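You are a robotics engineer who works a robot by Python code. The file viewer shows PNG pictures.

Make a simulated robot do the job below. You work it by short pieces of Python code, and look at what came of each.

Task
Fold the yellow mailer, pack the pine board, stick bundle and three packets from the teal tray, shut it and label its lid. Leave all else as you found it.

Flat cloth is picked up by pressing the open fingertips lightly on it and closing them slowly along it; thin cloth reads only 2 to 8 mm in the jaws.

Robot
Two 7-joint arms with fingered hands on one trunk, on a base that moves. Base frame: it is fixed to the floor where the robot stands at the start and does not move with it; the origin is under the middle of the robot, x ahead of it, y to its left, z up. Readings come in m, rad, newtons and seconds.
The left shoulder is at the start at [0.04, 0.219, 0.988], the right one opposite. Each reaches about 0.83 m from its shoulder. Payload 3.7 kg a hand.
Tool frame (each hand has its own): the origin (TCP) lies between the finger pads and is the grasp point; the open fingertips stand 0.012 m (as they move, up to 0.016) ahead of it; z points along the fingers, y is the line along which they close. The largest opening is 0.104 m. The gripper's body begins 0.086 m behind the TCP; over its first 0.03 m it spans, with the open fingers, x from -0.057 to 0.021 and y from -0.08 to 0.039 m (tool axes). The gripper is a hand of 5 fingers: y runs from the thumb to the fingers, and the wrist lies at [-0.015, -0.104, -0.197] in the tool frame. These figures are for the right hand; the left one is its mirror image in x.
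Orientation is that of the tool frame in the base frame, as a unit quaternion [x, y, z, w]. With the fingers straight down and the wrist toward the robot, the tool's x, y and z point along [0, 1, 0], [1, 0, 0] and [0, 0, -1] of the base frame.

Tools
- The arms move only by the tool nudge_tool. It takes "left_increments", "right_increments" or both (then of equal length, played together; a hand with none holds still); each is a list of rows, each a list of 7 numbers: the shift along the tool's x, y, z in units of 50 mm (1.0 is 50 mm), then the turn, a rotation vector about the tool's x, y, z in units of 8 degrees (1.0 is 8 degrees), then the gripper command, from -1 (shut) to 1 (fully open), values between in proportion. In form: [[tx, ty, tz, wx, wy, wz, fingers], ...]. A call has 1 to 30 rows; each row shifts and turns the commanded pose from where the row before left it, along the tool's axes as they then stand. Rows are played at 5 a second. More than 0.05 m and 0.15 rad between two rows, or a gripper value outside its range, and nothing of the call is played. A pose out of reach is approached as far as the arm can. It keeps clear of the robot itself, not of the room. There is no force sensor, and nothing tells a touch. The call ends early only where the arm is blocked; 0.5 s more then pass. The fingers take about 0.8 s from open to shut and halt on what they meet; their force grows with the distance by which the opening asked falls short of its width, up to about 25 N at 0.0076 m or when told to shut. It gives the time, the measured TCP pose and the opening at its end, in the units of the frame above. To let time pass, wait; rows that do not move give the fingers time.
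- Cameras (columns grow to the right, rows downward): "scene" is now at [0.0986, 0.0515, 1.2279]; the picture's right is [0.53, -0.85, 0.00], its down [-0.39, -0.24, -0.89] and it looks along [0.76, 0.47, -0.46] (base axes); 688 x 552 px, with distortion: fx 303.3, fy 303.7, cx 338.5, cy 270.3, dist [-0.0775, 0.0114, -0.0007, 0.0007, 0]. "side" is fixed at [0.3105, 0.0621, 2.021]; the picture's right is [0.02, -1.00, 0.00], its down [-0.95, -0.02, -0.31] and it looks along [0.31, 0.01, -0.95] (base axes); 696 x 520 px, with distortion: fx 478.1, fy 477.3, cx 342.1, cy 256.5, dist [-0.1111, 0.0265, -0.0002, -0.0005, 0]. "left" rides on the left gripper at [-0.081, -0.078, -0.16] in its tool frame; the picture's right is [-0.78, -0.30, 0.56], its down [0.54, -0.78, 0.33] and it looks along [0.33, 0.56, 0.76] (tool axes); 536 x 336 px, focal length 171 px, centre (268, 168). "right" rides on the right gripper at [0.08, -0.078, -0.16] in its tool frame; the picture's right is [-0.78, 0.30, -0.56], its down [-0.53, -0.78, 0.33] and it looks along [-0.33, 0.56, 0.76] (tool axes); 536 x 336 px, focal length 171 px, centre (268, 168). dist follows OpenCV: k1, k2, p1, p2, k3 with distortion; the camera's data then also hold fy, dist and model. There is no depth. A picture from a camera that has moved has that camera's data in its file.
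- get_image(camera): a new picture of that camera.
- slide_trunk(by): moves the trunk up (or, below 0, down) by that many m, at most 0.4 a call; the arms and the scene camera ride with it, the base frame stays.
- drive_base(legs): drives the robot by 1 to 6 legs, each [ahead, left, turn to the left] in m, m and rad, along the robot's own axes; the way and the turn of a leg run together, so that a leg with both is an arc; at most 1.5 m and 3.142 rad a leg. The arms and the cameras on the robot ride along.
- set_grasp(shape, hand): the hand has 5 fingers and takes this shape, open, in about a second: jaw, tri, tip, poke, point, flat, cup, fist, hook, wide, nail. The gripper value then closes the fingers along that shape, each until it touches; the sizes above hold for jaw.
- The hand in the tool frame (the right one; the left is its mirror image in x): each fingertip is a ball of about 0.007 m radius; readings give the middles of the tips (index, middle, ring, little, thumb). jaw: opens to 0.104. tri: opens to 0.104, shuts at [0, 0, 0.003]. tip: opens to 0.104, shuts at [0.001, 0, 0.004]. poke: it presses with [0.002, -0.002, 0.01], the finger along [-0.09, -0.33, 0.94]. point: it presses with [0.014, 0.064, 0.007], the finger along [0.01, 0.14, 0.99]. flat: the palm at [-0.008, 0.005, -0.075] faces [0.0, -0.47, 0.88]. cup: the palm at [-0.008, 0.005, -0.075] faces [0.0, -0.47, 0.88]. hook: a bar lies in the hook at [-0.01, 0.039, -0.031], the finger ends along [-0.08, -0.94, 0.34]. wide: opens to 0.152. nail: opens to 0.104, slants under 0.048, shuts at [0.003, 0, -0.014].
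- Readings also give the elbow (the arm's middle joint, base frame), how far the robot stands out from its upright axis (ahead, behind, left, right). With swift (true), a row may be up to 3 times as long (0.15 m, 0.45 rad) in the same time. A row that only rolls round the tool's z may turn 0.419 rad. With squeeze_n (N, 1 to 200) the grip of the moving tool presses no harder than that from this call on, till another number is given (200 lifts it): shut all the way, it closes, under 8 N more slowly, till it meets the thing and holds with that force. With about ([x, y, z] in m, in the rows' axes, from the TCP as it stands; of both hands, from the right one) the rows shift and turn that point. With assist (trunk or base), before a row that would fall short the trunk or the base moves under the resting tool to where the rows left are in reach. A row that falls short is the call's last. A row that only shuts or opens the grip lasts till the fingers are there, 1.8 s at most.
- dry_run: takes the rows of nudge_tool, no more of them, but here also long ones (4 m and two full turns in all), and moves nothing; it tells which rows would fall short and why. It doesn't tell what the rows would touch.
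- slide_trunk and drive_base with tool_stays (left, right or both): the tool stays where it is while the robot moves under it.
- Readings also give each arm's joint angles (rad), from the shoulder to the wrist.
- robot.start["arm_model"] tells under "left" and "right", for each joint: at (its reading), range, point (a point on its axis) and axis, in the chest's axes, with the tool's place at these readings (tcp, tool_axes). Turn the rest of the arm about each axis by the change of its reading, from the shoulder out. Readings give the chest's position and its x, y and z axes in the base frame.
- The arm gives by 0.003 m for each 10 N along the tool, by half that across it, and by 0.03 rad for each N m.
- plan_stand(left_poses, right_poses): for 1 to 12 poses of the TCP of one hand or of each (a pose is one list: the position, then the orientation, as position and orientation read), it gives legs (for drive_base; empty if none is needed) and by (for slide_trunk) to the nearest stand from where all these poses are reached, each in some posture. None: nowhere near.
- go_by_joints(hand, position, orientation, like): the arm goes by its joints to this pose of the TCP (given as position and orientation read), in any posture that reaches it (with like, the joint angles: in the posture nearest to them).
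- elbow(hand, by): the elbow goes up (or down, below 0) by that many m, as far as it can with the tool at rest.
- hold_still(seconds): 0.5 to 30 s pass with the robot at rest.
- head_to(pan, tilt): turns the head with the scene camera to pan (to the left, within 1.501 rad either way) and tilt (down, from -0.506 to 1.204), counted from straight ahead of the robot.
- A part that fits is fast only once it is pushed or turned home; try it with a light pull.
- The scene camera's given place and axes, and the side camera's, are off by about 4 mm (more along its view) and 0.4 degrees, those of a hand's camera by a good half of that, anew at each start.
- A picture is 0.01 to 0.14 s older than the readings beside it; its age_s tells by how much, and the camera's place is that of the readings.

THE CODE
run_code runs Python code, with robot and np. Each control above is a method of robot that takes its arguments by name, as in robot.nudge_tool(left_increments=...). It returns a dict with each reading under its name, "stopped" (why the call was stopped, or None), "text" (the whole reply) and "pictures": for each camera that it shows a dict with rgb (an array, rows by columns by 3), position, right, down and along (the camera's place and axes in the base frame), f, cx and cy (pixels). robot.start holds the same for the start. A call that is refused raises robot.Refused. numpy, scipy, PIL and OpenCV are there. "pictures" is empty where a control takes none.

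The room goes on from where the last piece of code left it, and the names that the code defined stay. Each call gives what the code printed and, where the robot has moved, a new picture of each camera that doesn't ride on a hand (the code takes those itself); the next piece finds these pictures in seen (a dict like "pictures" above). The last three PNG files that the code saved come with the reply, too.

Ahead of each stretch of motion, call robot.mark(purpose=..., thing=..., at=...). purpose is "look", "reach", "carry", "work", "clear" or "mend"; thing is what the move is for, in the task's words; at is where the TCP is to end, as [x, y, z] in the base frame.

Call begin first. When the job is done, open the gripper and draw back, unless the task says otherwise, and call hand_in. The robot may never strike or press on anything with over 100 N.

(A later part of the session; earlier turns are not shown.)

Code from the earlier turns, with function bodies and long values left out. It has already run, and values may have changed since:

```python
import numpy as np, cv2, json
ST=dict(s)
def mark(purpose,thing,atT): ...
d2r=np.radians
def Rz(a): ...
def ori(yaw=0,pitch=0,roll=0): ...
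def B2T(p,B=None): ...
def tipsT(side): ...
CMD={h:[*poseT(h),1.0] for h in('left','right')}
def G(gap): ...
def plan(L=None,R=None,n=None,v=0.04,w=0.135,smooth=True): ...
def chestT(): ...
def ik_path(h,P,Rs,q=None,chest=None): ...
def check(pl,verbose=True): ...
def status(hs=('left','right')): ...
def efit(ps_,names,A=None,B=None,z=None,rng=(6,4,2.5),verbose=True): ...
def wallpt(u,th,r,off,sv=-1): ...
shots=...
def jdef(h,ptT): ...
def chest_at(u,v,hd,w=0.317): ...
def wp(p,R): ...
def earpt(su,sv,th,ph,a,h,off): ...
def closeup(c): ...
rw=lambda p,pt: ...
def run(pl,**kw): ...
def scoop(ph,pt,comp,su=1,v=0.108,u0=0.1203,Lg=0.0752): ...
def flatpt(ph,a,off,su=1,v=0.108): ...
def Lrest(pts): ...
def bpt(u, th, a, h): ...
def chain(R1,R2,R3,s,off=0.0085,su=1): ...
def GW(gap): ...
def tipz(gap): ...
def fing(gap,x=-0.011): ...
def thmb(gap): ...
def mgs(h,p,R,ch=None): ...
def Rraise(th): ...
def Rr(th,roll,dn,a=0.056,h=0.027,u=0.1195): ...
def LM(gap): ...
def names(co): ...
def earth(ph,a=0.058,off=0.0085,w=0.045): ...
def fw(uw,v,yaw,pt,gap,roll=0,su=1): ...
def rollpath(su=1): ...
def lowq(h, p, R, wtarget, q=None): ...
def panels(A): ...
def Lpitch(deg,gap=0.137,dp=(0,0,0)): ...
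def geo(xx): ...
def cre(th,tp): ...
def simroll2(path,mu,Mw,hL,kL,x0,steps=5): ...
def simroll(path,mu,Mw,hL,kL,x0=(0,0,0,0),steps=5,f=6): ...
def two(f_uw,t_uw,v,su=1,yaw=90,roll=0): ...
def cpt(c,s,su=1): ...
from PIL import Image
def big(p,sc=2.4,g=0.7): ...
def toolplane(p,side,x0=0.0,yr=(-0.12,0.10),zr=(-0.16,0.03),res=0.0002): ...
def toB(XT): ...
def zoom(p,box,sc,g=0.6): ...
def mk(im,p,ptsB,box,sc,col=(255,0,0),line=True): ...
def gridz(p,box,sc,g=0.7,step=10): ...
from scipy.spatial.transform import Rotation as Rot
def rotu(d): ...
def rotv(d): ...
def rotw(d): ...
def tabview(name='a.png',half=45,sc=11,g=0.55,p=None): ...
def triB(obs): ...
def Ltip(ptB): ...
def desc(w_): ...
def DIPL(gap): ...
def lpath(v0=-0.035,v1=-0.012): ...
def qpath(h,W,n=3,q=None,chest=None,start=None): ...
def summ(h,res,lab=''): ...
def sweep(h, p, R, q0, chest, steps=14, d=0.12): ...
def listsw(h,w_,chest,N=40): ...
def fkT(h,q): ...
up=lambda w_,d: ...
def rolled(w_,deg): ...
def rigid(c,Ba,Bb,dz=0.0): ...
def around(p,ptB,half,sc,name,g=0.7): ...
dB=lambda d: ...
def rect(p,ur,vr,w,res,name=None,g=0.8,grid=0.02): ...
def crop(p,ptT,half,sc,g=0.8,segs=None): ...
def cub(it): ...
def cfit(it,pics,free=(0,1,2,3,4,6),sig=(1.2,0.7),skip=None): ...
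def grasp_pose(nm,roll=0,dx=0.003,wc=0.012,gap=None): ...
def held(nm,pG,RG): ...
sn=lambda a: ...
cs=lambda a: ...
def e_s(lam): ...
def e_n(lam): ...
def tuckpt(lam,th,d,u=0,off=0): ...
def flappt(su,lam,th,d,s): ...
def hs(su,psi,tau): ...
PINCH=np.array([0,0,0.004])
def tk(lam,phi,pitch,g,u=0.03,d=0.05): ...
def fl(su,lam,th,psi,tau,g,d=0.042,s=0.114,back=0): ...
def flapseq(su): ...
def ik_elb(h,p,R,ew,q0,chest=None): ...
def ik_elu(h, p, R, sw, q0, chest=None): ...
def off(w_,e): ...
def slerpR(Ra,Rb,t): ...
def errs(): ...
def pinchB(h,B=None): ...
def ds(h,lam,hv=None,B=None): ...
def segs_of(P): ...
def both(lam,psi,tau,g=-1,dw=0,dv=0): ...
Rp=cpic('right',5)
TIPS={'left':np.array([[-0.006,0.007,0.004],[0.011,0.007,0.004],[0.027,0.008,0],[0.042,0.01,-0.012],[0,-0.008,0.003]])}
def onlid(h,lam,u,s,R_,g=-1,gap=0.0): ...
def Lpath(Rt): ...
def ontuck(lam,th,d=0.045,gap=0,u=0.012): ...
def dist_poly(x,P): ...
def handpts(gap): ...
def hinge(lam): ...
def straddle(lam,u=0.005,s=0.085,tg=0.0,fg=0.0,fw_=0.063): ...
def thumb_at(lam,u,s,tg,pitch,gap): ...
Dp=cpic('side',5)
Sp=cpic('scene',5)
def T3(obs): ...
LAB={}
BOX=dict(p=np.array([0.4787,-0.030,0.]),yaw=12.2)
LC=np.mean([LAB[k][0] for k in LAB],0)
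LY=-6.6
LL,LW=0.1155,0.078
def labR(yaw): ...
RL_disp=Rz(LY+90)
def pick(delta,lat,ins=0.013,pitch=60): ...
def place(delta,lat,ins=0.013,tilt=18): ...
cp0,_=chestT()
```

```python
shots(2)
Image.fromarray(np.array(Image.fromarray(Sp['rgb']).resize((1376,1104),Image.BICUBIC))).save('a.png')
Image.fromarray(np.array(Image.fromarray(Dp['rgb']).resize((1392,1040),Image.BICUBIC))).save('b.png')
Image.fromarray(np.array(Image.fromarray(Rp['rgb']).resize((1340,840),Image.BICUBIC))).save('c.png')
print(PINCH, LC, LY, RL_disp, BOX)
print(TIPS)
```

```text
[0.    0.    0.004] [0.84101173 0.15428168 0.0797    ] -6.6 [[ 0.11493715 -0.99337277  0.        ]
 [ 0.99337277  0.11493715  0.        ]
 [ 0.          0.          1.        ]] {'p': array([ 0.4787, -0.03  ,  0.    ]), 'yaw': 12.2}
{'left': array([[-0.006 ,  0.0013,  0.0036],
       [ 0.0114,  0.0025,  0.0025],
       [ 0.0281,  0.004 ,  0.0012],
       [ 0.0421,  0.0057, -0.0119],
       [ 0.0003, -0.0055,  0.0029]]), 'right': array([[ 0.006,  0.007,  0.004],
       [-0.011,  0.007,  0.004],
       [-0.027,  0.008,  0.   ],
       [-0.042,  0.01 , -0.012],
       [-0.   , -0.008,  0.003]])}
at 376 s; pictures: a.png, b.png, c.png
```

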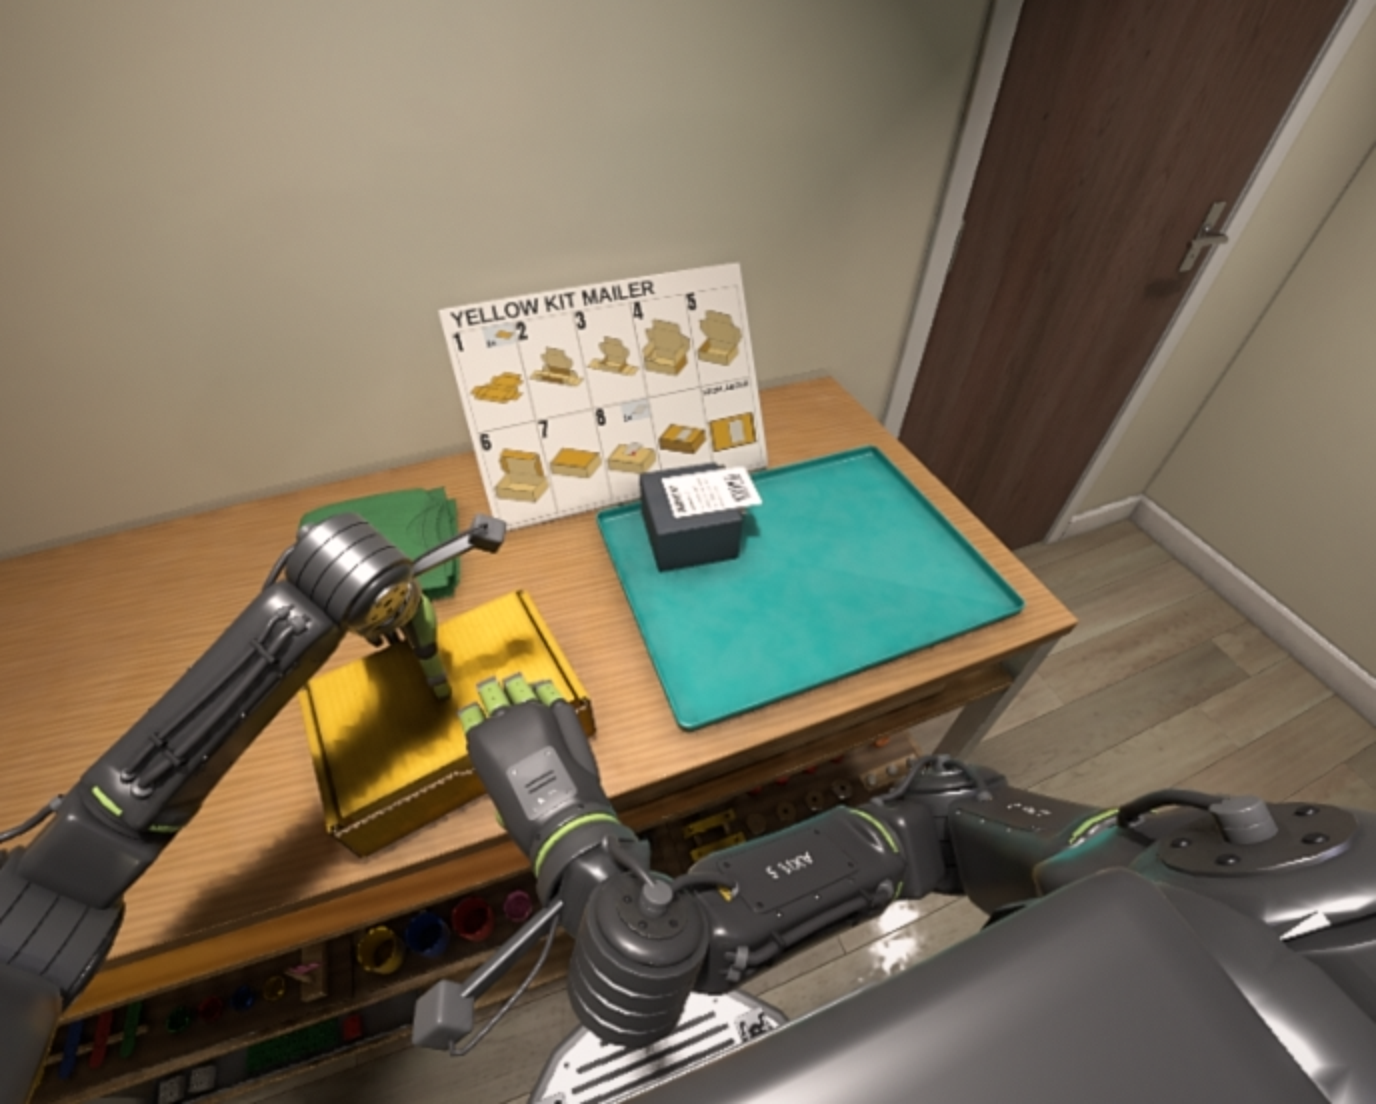

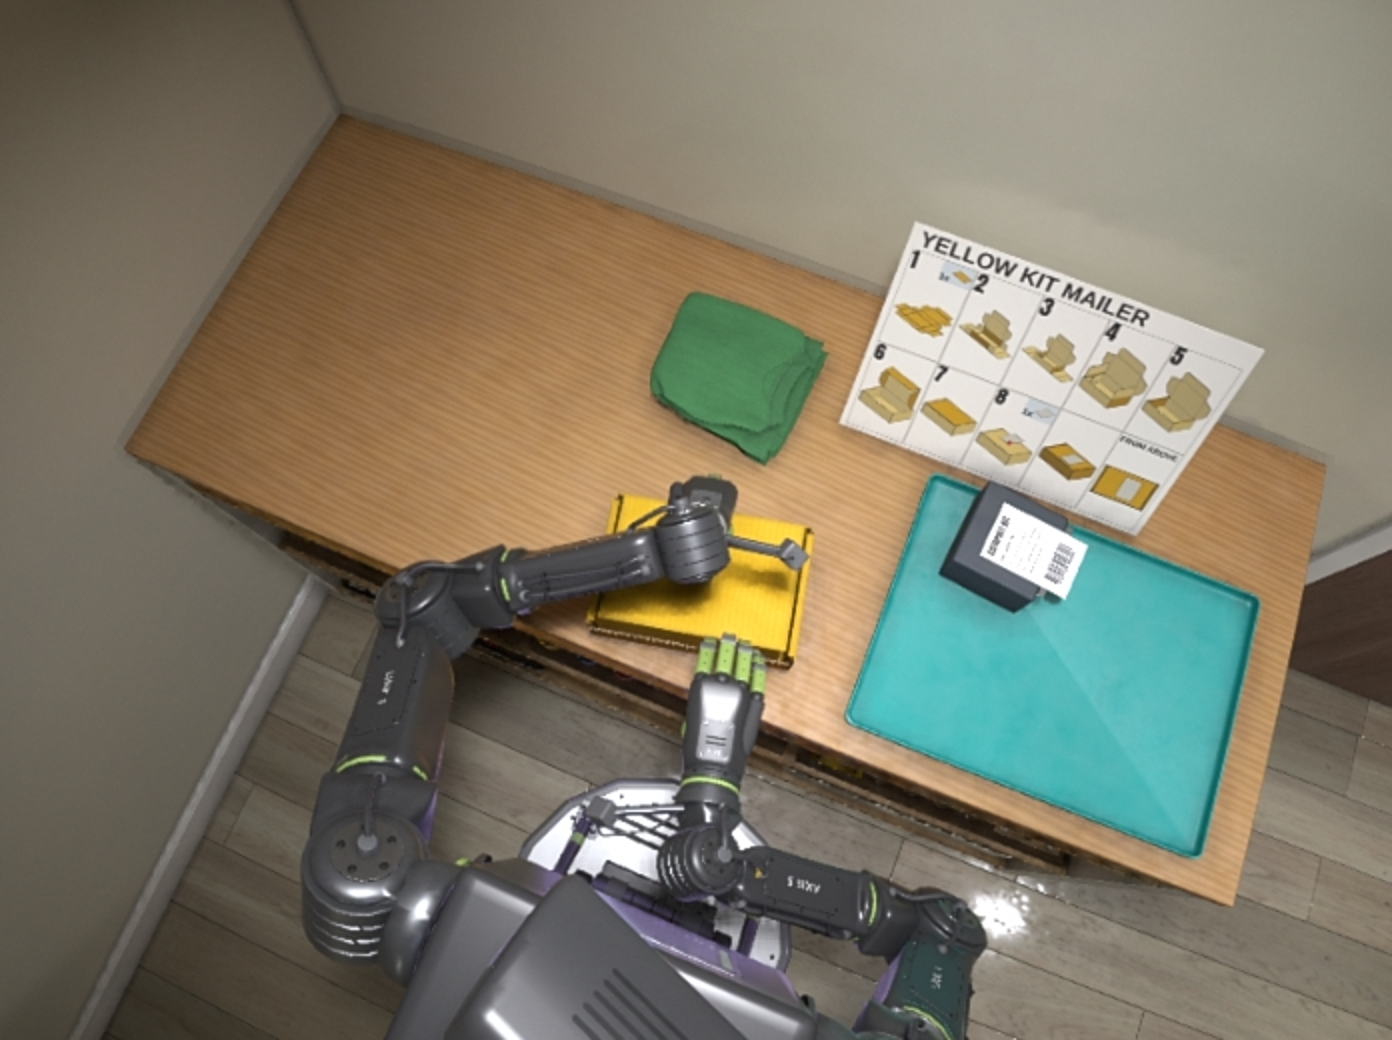

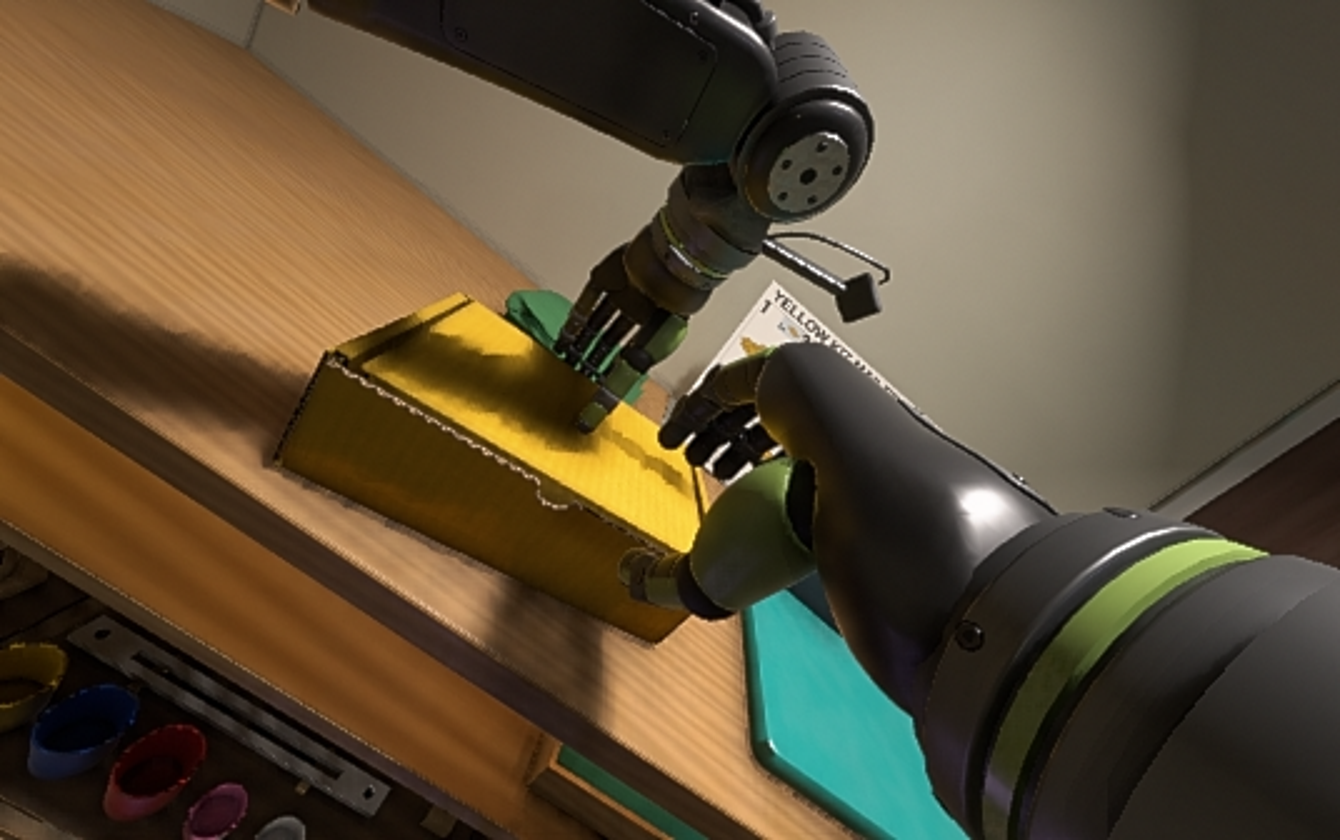

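```python
def longrows(h,W,start=None):
    prev=start or CMD[h]; rows=[]
    for w_ in W:
        rows.append([*map(float,prev[1].T@(w_[0]-prev[0])/0.05),*map(float,Rot.from_matrix(prev[1].T@w_[1]).as_rotvec()/d2r(8)),0.0]); prev=w_
    return rows
def dry(h,W):
    r=robot.dry_run(**{h+'_increments':longrows(h,W)}); return '\n'.join(l for l in r['text'].split('\n') if 'fingertips at' not in l)
def hd(yaw): return np.array([-np.sin(d2r(yaw)),np.cos(d2r(yaw)),0])
for delta in (32,36,40,44):
    pp,Rp_=pick(delta,-0.015,0.014); yw=LY+90-delta
    pl_,Rl_=place(delta,-0.015,0.014,22)
    W=[(np.array([0.78,-0.03,0.17]),ori(25,35)),(pp-0.06*hd(yw)+[0,0,0.01],Rp_),(pp,Rp_),(pp+[-0.015,0,0.07],Rp_),(np.array([0.74,0.02,0.24]),ori(20,42)),(pl_+[0.03,0,0.09],ori(12-delta+10,50)),(pl_,Rl_)]
    res,P_=qpath('right',W); Q=summ('right',res,'d%d'%delta)
    i=int(np.argmin([np.linalg.norm(p_-pp) for p_ in P_])); print('  pick q',Q[i].round(2),'err',round(res[i][1],4),'elbow',res[i][2].round(2),'place elbow',res[-1][2].round(2),'wrist',res[-1][3].round(2))
    print('  ',dry('right',W)[:900])
```

```text
d32 right err 0.0002 margins [1.27 0.25 0.76 0.01 1.76 0.   1.09] |q6|min 0.05 elbow u [0.73 1.1 ] v max -0.18 w [0.11 0.35] wrist w min 0.08 qend [ 0.72 -0.15 -1.8   1.41 -1.1  -2.01  1.4 ]
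  pick q [ 0.8   0.57 -0.46  0.42 -0.58  1.33  1.18] err 0.0001 elbow [ 0.96 -0.24  0.2 ] place elbow [ 0.73 -0.25  0.14] wrist [ 0.44 -0.28  0.08]
   right hand would fall short: row 6, 7 (row 6: the arm would meet the other arm; short by 0.015 m and 0.035 rad; another posture of the arm reaches the last pose; with assist the robot looks for a place from which the rows are in reach)
d36 right err 0.0002 margins [1.24 0.21 0.82 0.01 1.71 0.   1.07] |q6|min 0.07 elbow u [0.72 1.1 ] v max -0.18 w [0.11 0.34] wrist w min 0.08 qend [ 0.67 -0.19 -1.75  1.34 -1.15 -2.    1.35]
  pick q [ 0.66  0.6  -0.36  0.65 -0.6   1.17  1.22] err 0.0001 elbow [ 0.97 -0.27  0.18] place elbow [ 0.72 -0.26  0.14] wrist [ 0.43 -0.28  0.08]
   right hand would fall short: row 6, 7 (row 6: the arm would meet the other arm; short by 0.014 m and 0.035 rad; another posture of the arm reaches the last pose; with assist the robot looks for a place from which the rows are in reach)
d40 right err 0.0002 margins [1.21 0.18 0.86 0.01 1.65 0.   1.06] |q6|min 0.01 elbow u [0.7 1.1] v max -0.18 w [0.11 0.34] wrist w min 0.08 qend [ 0.63 -0.23 -1.7   1.26 -1.21 -2.    1.32]
  pick q [ 0.56  0.6  -0.28  0.8  -0.63  1.05  1.25] err 0.0001 elbow [ 0.97 -0.29  0.17] place elbow [ 0.7  -0.27  0.13] wrist [ 0.42 -0.27  0.08]
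   right hand would fall short: row 6, 7 (row 6: the arm would meet the other arm; short by 0.015 m and 0.052 rad; the last pose is in reach with the trunk moved by -0.4 m; with assist the robot looks for a place from which the rows are in reach)
d44 right err 0.0002 margins [1.18 0.13 0.91 0.01 1.6  0.   1.01] |q6|min 0.04 elbow u [0.69 1.1 ] v max -0.18 w [0.11 0.34] wrist w min 0.07 qend [ 0.6  -0.27 -1.65  1.18 -1.27 -2.    1.29]
  pick q [ 0.48  0.59 -0.19  0.92 -0.68  0.94  1.27] err 0.0001 elbow [ 0.97 -0.31  0.15] place elbow [ 0.69 -0.28  0.13] wrist [ 0.4  -0.27  0.07]
   right hand would fall short: row 6, 7 (row 6: the arm would meet the other arm; short by 0.022 m and 0.07 rad; no clear posture reaches the last pose from here; it does with the base 0.071 m ahead and 0.071 to the left; it does with the tool turned by [0.209, 0.105, 0.122] rad about the base axes; with assist the robot looks for a place from which the rows are in reach)
at 376 s; pictures: scene, side
```

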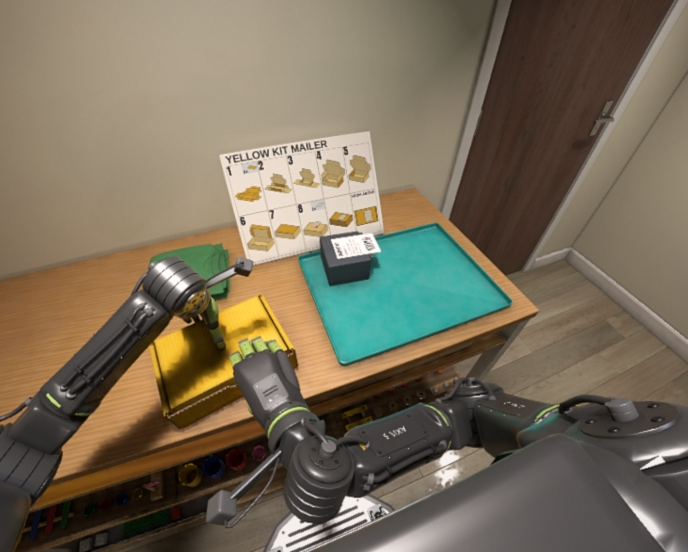

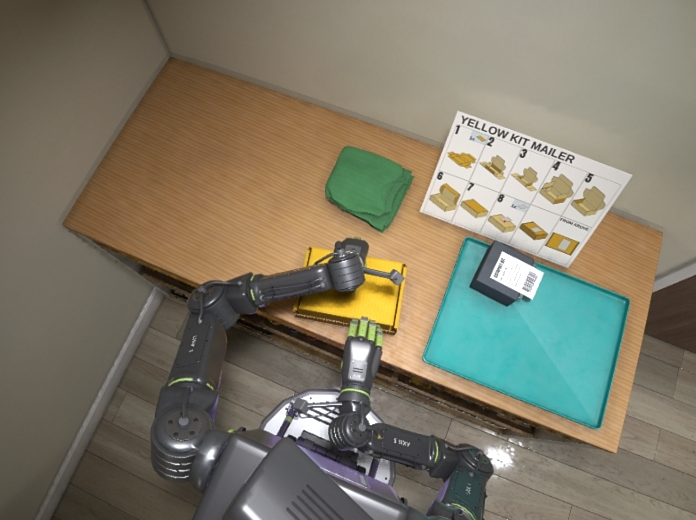

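```python
p0,R0_,g0=CMD['left']
Lwait=np.array([0.455,0.005,0.175])
pl=plan(L=[(p0+[0,0.002,0.03],R0_,g0+0.03),(Lwait,ori(-15,5),-0.85)],n=[2,5])
if check(pl):
    mark('clear','lid of the yellow mailer',Lwait)
    run(pl)
    shots(2)
    Image.fromarray(crop(Sp,B2T([0,0,0.06]),110,5)).save('a.png')
    Image.fromarray(crop(Dp,B2T([0,0,0.06]),80,7)).save('b.png')
    Image.fromarray(np.array(Image.fromarray(Rp['rgb']).resize((1340,840),Image.BICUBIC))).save('c.png')
```

```text
left 7 rows; ik err 0.0001 q end [ 0.94  0.66 -0.86  2.08  0.69 -1.53  0.78] elbow min u,w 0.173 0.204 max v -0.202 wrist min u,w 0.409 0.285
dry: every row is in reach
TEXT: ["left joints allow a turn about the tool's z of: [3.665, -2.094]"]
left T [0.4535 0.0047 0.1729] err mm [-1.5 -0.3 -2.1] deg [-0.2 -0.1  0.1] gap 0.0187 q [0.958, 0.665, -0.89, 2.072, 0.695, -1.518, 0.799] elbow [ 0.17 -0.23  0.24]
at 378 s; pictures: scene, side, a.png, b.png, c.png
```

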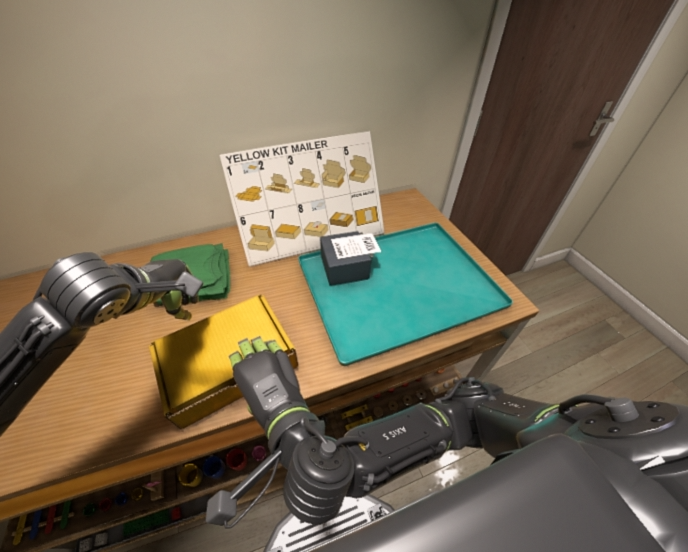

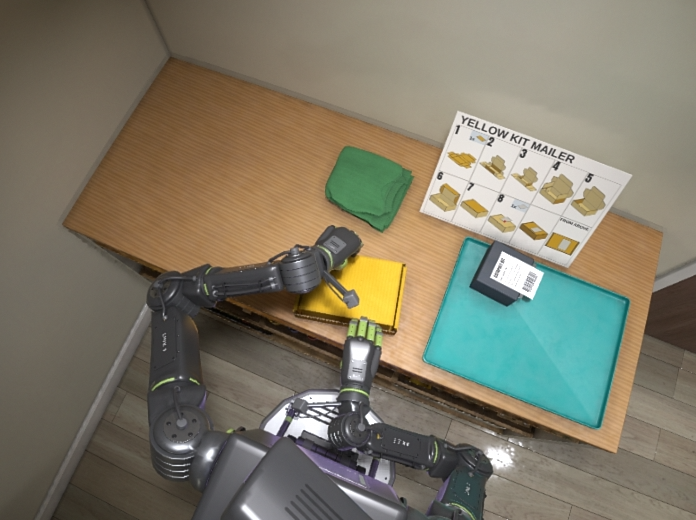

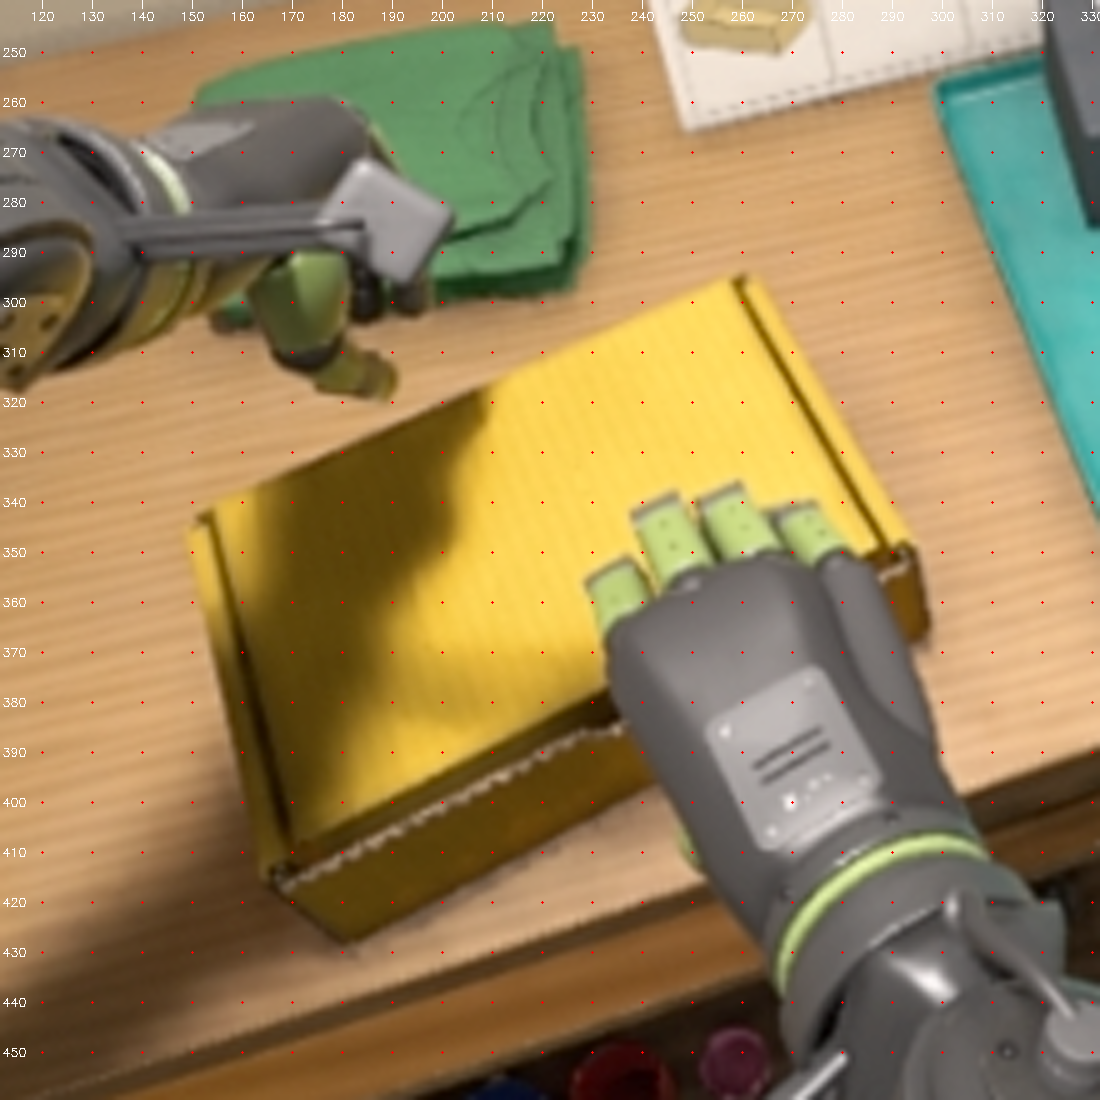

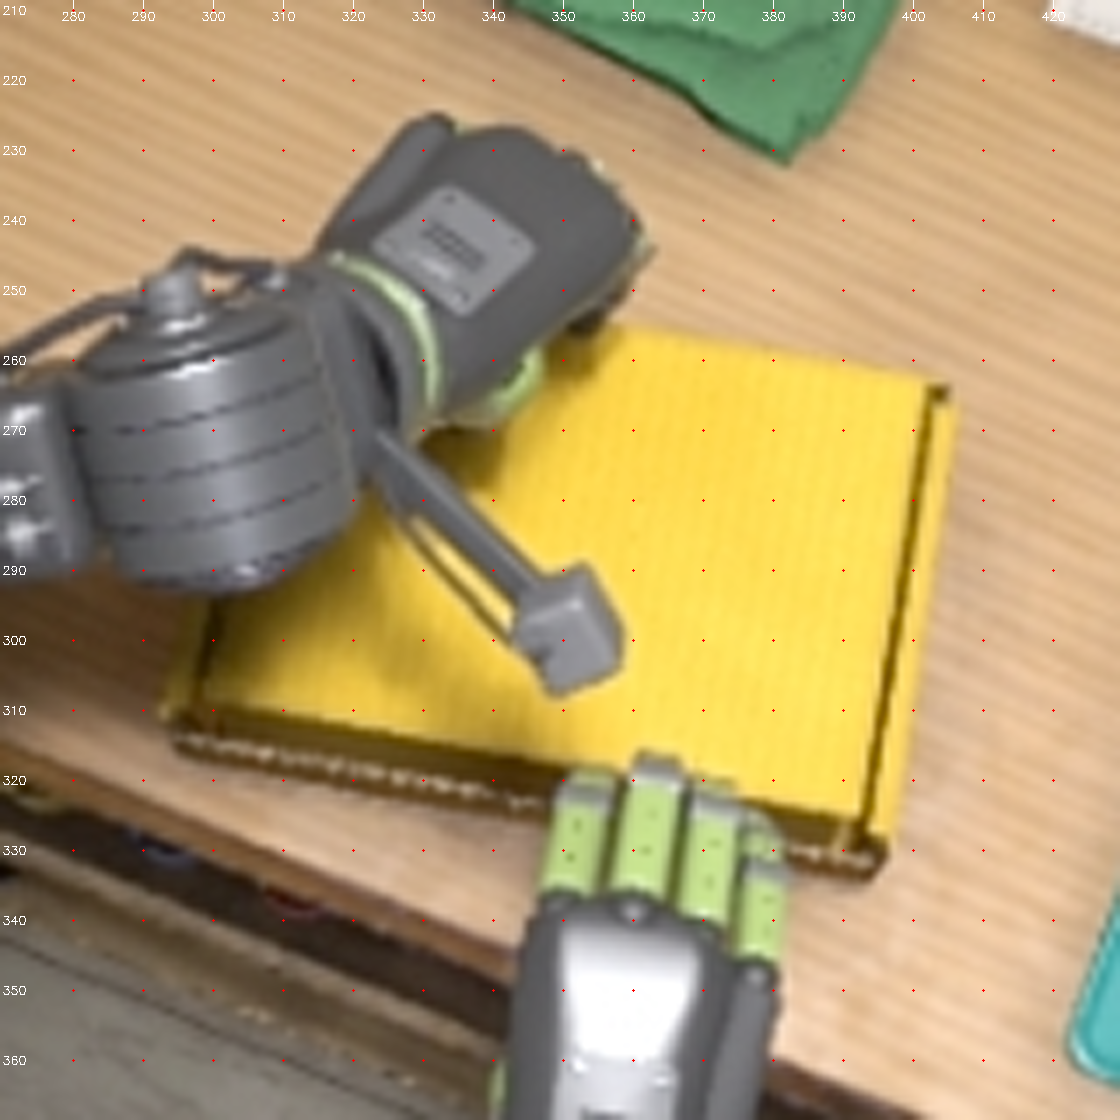

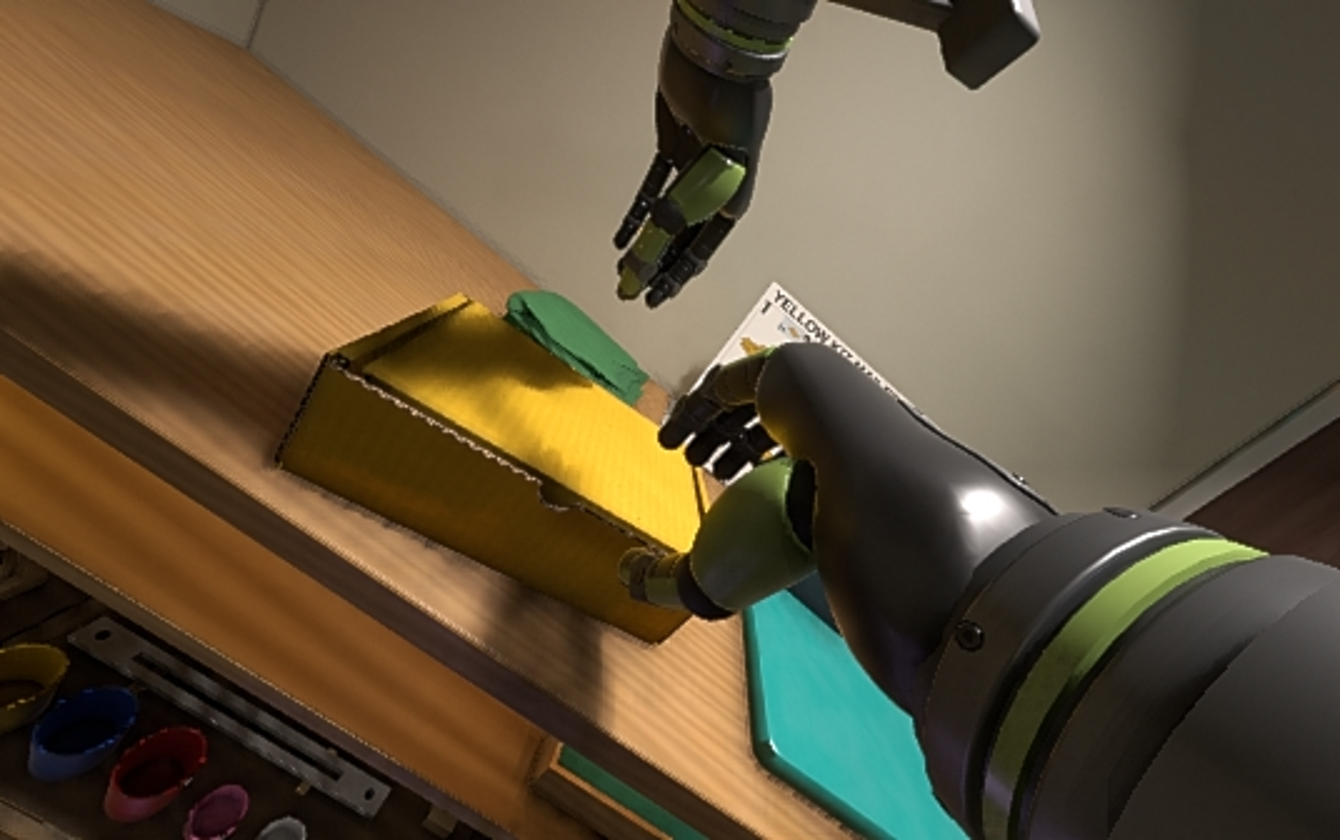

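```python
DELTA=37; LAT=-0.008; INS=0.014
pp,Rpk=pick(DELTA,LAT,INS); ywp=LY+90-DELTA
pre=pp-0.058*hd(ywp)+[0,0,0.006]
W=[(np.array([0.74,-0.07,0.165]),ori(24,38),G(0.04)),(pre+[-0.005,-0.03,0.035],ori(ywp-5,55),G(0.032)),(pre,Rpk,G(0.032))]
pl=plan(R=W,n=[7,6,3])
lg=ik_path('right',pl['right']['P'],pl['right']['R'])
for p_,l_ in zip(pl['right']['P'],lg): print(p_.round(3),l_[0].round(2),l_[2].round(2),l_[3].round(3))
print(check(pl)); print(pp,pre)
```

```text
[ 0.535 -0.138  0.125] [ 0.44  0.28 -1.4   2.33 -0.67 -1.6   1.06] [ 0.86 -0.31  0.1 ] [ 0.596 -0.328  0.227]
[ 0.564 -0.134  0.136] [ 0.46  0.39 -1.36  2.43 -0.61 -1.57  1.06] [ 0.9  -0.31  0.11] [ 0.63  -0.323  0.237]
[ 0.593 -0.128  0.146] [ 0.48  0.52 -1.31  2.5  -0.53 -1.5   1.07] [ 0.93 -0.31  0.13] [ 0.664 -0.316  0.244]
[ 0.622 -0.119  0.153] [ 0.5   0.67 -1.25  2.51 -0.44 -1.4   1.11] [ 0.98 -0.32  0.16] [ 0.696 -0.298  0.242]
[ 0.651 -0.109  0.159] [ 0.51  0.84 -1.19  2.51 -0.35 -1.26  1.17] [ 1.02 -0.33  0.19] [ 0.733 -0.28   0.241]
[ 0.681 -0.097  0.162] [ 0.52  1.01 -1.13  2.51 -0.29 -1.1   1.24] [ 1.05 -0.35  0.22] [ 0.77  -0.268  0.245]
[ 0.71  -0.084  0.164] [ 0.53  1.16 -1.08  2.51 -0.25 -0.91  1.32] [ 1.08 -0.37  0.26] [ 0.804 -0.261  0.253]
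[ 0.74  -0.07   0.165] [ 0.52  1.29 -1.03  2.47 -0.26 -0.72  1.41] [ 1.09 -0.39  0.29] [ 0.837 -0.25   0.256]
[ 0.774 -0.052  0.163] [ 0.43  1.39 -0.94  2.35 -0.47 -0.47  1.67] [ 1.1  -0.41  0.32] [ 0.882 -0.231  0.244]
[ 0.813 -0.028  0.158] [ 0.24  1.42 -0.73  2.17 -0.98 -0.25  2.2 ] [ 1.1  -0.42  0.32] [ 0.932 -0.204  0.228]
[ 0.852 -0.     0.151] [ 1.8   1.39 -2.44  1.95 -1.7  -0.5   3.  ] [ 1.1  -0.38  0.38] [ 0.981 -0.173  0.211]
[0.886 0.027 0.142] [ 1.88  1.26 -2.57  1.73 -1.87 -0.72  3.  ] [ 1.09 -0.34  0.4 ] [ 1.018 -0.131  0.209]
[0.912 0.051 0.132] [ 1.81  1.15 -2.57  1.52 -1.91 -0.92  3.  ] [ 1.08 -0.31  0.4 ] [ 1.046 -0.098  0.197]
[0.923 0.069 0.123] [ 1.7   1.04 -2.57  1.32 -1.9  -1.1   3.  ] [ 1.06 -0.28  0.39] [ 1.064 -0.075  0.176]
[0.926 0.081 0.113] [ 1.61  0.97 -2.57  1.19 -1.87 -1.2   3.  ] [ 1.05 -0.26  0.37] [ 1.072 -0.06   0.157]
[0.927 0.092 0.101] [ 1.51  0.89 -2.57  1.04 -1.83 -1.3   3.  ] [ 1.03 -0.24  0.35] [ 1.08  -0.049  0.136]
[0.928 0.099 0.088] [ 1.41  0.82 -2.57  0.88 -1.8  -1.39  3.  ] [ 1.02 -0.23  0.33] [ 1.088 -0.041  0.115]
right 16 rows; ik err 0.1591 q end [ 1.41  0.82 -2.57  0.88 -1.8  -1.39  3.  ] elbow min u,w 0.861 0.102 max v -0.231 wrist min u,w 0.596 0.115
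dry: right hand would fall short: row 3, 4, 5, 6, 7, 14, 15, 16 (row 3: joint 4 at its end (1 is at the shoulder); short by 0.028 m and 0.017 rad; another posture of the arm reaches the last pose; with assist the robot looks for a place from which the rows are in reach)
False
[0.88606089 0.13891729 0.0817    ] [0.92806286 0.09891935 0.0877    ]
at 378 s; pictures: scene, side
```

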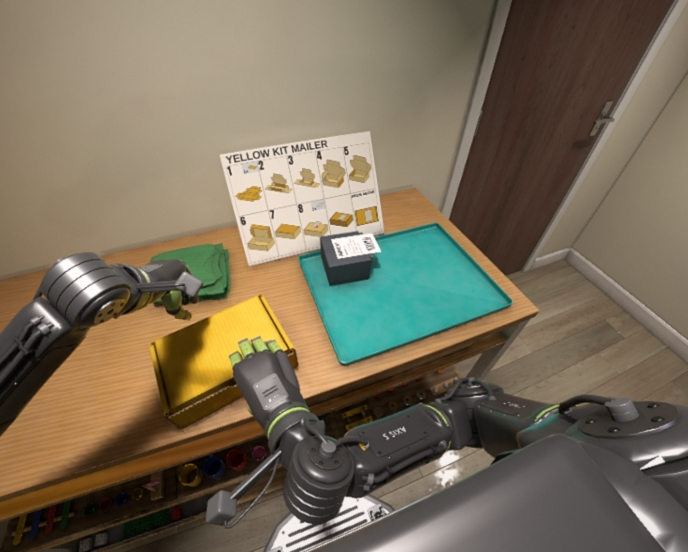

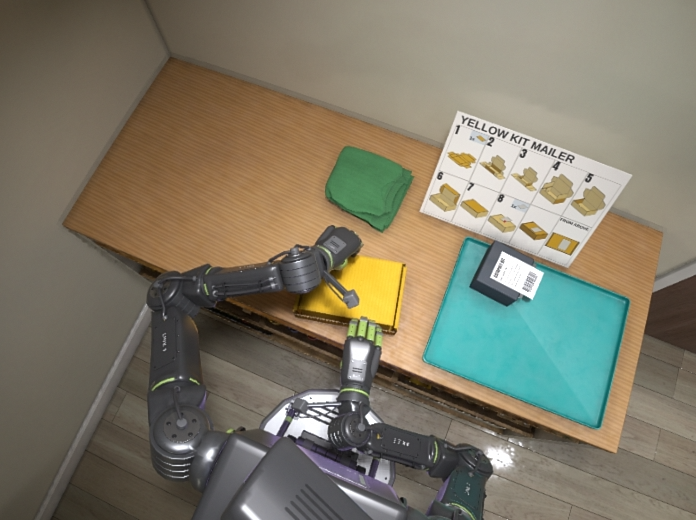

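```python
def drypl(pl):
    N=len(next(iter(pl.values()))['rows']);k=int(np.ceil(N/30));kw={}
    for h,d in pl.items():
        idx=list(range(0,N,k))+[N];rows=[]
        for a,b in zip(idx[:-1],idx[1:]):
            rows.append([*map(float,d['R'][a].T@(d['P'][b]-d['P'][a])/0.05),*map(float,Rot.from_matrix(d['R'][a].T@d['R'][b]).as_rotvec()/d2r(8)),float(np.clip(d['g'][b],-1,1))])
        kw[h+'_increments']=rows
    r=robot.dry_run(**kw);return '\n'.join(l for l in r['text'].split('\n') if 'fingertips at' not in l)
cands={
 'A':[(np.array([0.70,-0.01,0.15]),ori(15,33),G(0.04)),(np.array([0.89,0.05,0.14]),ori(28,42),G(0.032))],
 'B':[(np.array([0.70,-0.01,0.14]),ori(20,38),G(0.04)),(np.array([0.89,0.05,0.13]),ori(35,48),G(0.032))],
 'C':[(np.array([0.72,-0.02,0.13]),ori(12,30),G(0.04)),(np.array([0.90,0.06,0.13]),ori(22,35),G(0.032))],
 'D':[(np.array([0.72,-0.02,0.12]),ori(25,35),G(0.04)),(np.array([0.89,0.04,0.11]),ori(40,42),G(0.032))],
 'E':[(np.array([0.70,0.0,0.17]),ori(15,35),G(0.04)),(np.array([0.90,0.08,0.17]),ori(30,45),G(0.032))],
}
for k_,W in cands.items():
    pl=plan(R=W+[(pre,Rpk,G(0.032)),(pp,Rpk,G(0.032))],n=[6,6,4,2])
    lg=ik_path('right',pl['right']['P'],pl['right']['R']); summ('right',lg,k_)
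    print('   q6',np.round([l_[0][5] for l_ in lg],1)); print('   q7',np.round([l_[0][6] for l_ in lg],1))
    print('  ',drypl(pl)[:400])
```

```text
A right err 0.0002 margins [1.45 0.68 1.17 0.13 2.19 0.4  1.63] |q6|min 0.05 elbow u [0.86 1.09] v max -0.26 w [0.1  0.29] wrist w min 0.09 qend [ 0.73  0.65 -0.64  0.6  -0.33  1.14  1.13]
   q6 [-1.6 -1.5 -1.5 -1.4 -1.3 -1.2 -1.1 -0.9 -0.6 -0.4 -0.2 -0.   0.1  0.3
  0.6  0.9  1.2  1.2  1.1]
   q7 [1.1 1.1 1.1 1.1 1.1 1.1 1.1 1.2 1.2 1.3 1.3 1.4 1.4 1.3 1.2 1.2 1.2 1.1
 1.1]
   every row is in reach
B right err 0.0002 margins [1.26 0.68 1.17 0.14 2.19 0.4  1.33] |q6|min 0.04 elbow u [0.86 1.08] v max -0.26 w [0.1  0.27] wrist w min 0.09 qend [ 0.69  0.58 -0.35  0.6  -0.62  1.18  1.21]
   q6 [-1.6 -1.5 -1.4 -1.3 -1.1 -1.  -0.9 -0.6 -0.4 -0.2  0.   0.3  0.4  0.6
  0.8  1.   1.2  1.2  1.2]
   q7 [1.1 1.1 1.1 1.1 1.2 1.2 1.3 1.3 1.4 1.6 1.7 1.6 1.6 1.5 1.4 1.3 1.3 1.2
 1.2]
   every row is in reach
C right err 0.0002 margins [1.6  0.68 1.17 0.12 2.19 0.4  1.8 ] |q6|min 0.09 elbow u [0.86 1.1 ] v max -0.26 w [0.1  0.32] wrist w min 0.09 qend [ 0.82  0.71 -0.99  0.6   0.01  1.12  1.03]
   q6 [-1.6 -1.5 -1.5 -1.4 -1.3 -1.2 -1.1 -0.9 -0.7 -0.5 -0.3 -0.2 -0.1  0.1
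  0.4  0.6  0.9  1.1  1.2  1.1]
   q7 [1.1 1.1 1.1 1.1 1.1 1.2 1.2 1.2 1.2 1.2 1.2 1.1 1.1 1.1 1.  1.  1.  1.
 1.  1. ]
   every row is in reach
D right err 0.0002 margins [1.44 0.68 1.17 0.12 2.19 0.4  1.52] |q6|min 0.06 elbow u [0.86 1.09] v max -0.26 w [0.1  0.28] wrist w min 0.09 qend [ 0.73  0.64 -0.59  0.6  -0.37  1.14  1.14]
   q6 [-1.6 -1.5 -1.3 -1.2 -1.  -0.8 -0.7 -0.5 -0.3 -0.1  0.1  0.3  0.5  0.6
  0.8  1.   1.2  1.2  1.1]
   q7 [1.1 1.1 1.1 1.2 1.2 1.2 1.3 1.3 1.4 1.5 1.5 1.4 1.4 1.3 1.3 1.2 1.2 1.2
 1.1]
   every row is in reach
E right err 0.0002 margins [1.6  0.68 1.17 0.12 2.19 0.4  1.82] |q6|min 0.06 elbow u [0.86 1.09] v max -0.26 w [0.1 0.3] wrist w min 0.09 qend [ 0.81  0.7  -0.94  0.6  -0.03  1.12  1.04]
   q6 [-1.6 -1.6 -1.5 -1.4 -1.3 -1.2 -1.1 -0.8 -0.6 -0.4 -0.1  0.1  0.2  0.4
  0.6  0.9  1.1  1.2  1.1]
   q7 [1.1 1.1 1.1 1.1 1.1 1.1 1.1 1.1 1.1 1.2 1.2 1.2 1.2 1.1 1.1 1.  1.  1.
 1. ]
   every row is in reach
at 378 s; pictures: scene, side
```

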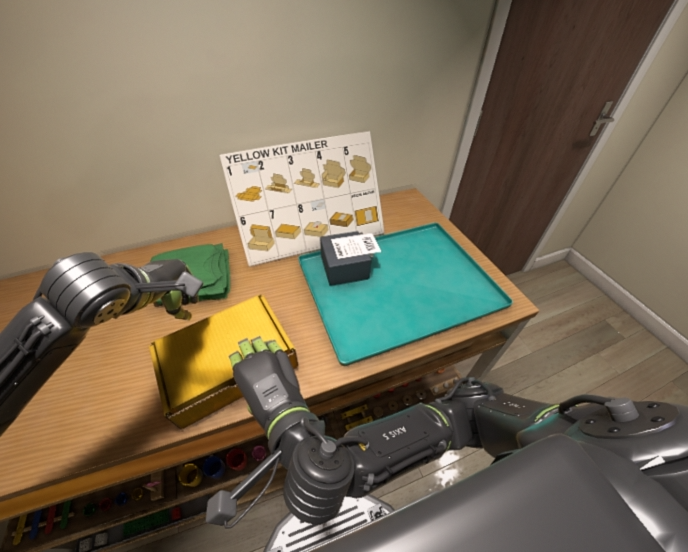

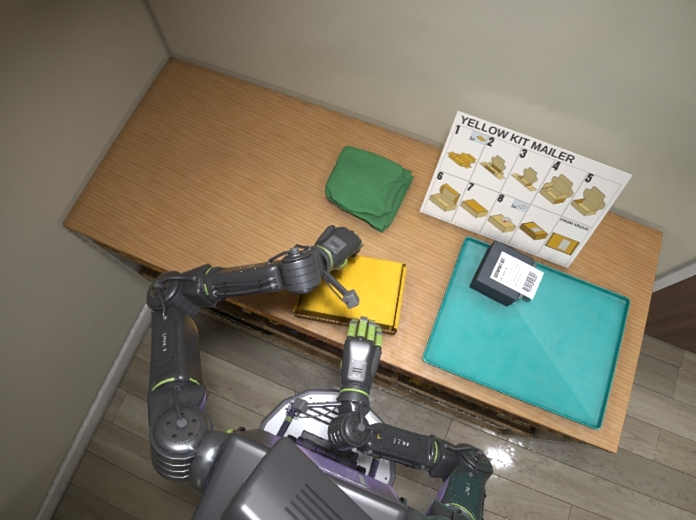

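```python
pl=plan(R=cands['A']+[(pre,Rpk,G(0.032))],n=[6,6,4])
if check(pl):
    mark('reach','label',pp)
    run(pl)
    shots(2)
    segs=[(np.r_[LAB[i][:2],0.080],np.r_[LAB[j][:2],0.080]) for i,j in ((0,1),(1,3),(3,2),(2,0))] if not isinstance(LAB,dict) else None
    print(LAB)
    Image.fromarray(crop(Sp,[0.88,0.13,0.08],60,9,segs=segs)).save('a.png')
    Image.fromarray(crop(Dp,[0.88,0.13,0.08],50,10,segs=segs)).save('b.png')
    Image.fromarray(crop(Rp,[0.88,0.13,0.08],80,7,segs=segs)).save('c.png')
    print(tipsT('right'))
```

```text
right 16 rows; ik err 0.0001 q end [ 0.61  0.79 -0.59  0.74 -0.27  1.16  1.15] elbow min u,w 0.861 0.102 max v -0.296 wrist min u,w 0.596 0.096
dry: every row is in reach
TEXT: ["right joints allow a turn about the tool's z of: [4.189, -0.349]"]
right T [0.9269 0.1005 0.0864] err mm [-1.1  1.6 -1.3] deg [0.2 0.3 0. ] gap 0.0317 q [0.616, 0.784, -0.604, 0.733, -0.253, 1.162, 1.138] elbow [ 1.01 -0.3   0.2 ]
{'bl': (array([0.78789847, 0.19970588, 0.08092379]), np.float64(0.6)), 'fl': (array([0.77952188, 0.12216465, 0.07864438]), np.float64(0.9)), 'br': (array([0.90250643, 0.18581989, 0.07988646]), np.float64(2.5)), 'fr': (array([0.89412013, 0.1094363 , 0.07810592]), np.float64(3.1))}
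[[0.91305246 0.10549034 0.10463273]
 [0.92387723 0.11837872 0.10400485]
 [0.93800455 0.12827059 0.10625865]
 [0.95466659 0.13204414 0.11587461]
 [0.9336947  0.09387705 0.06406908]]
at 382 s; pictures: scene, side, a.png, b.png, c.png
```

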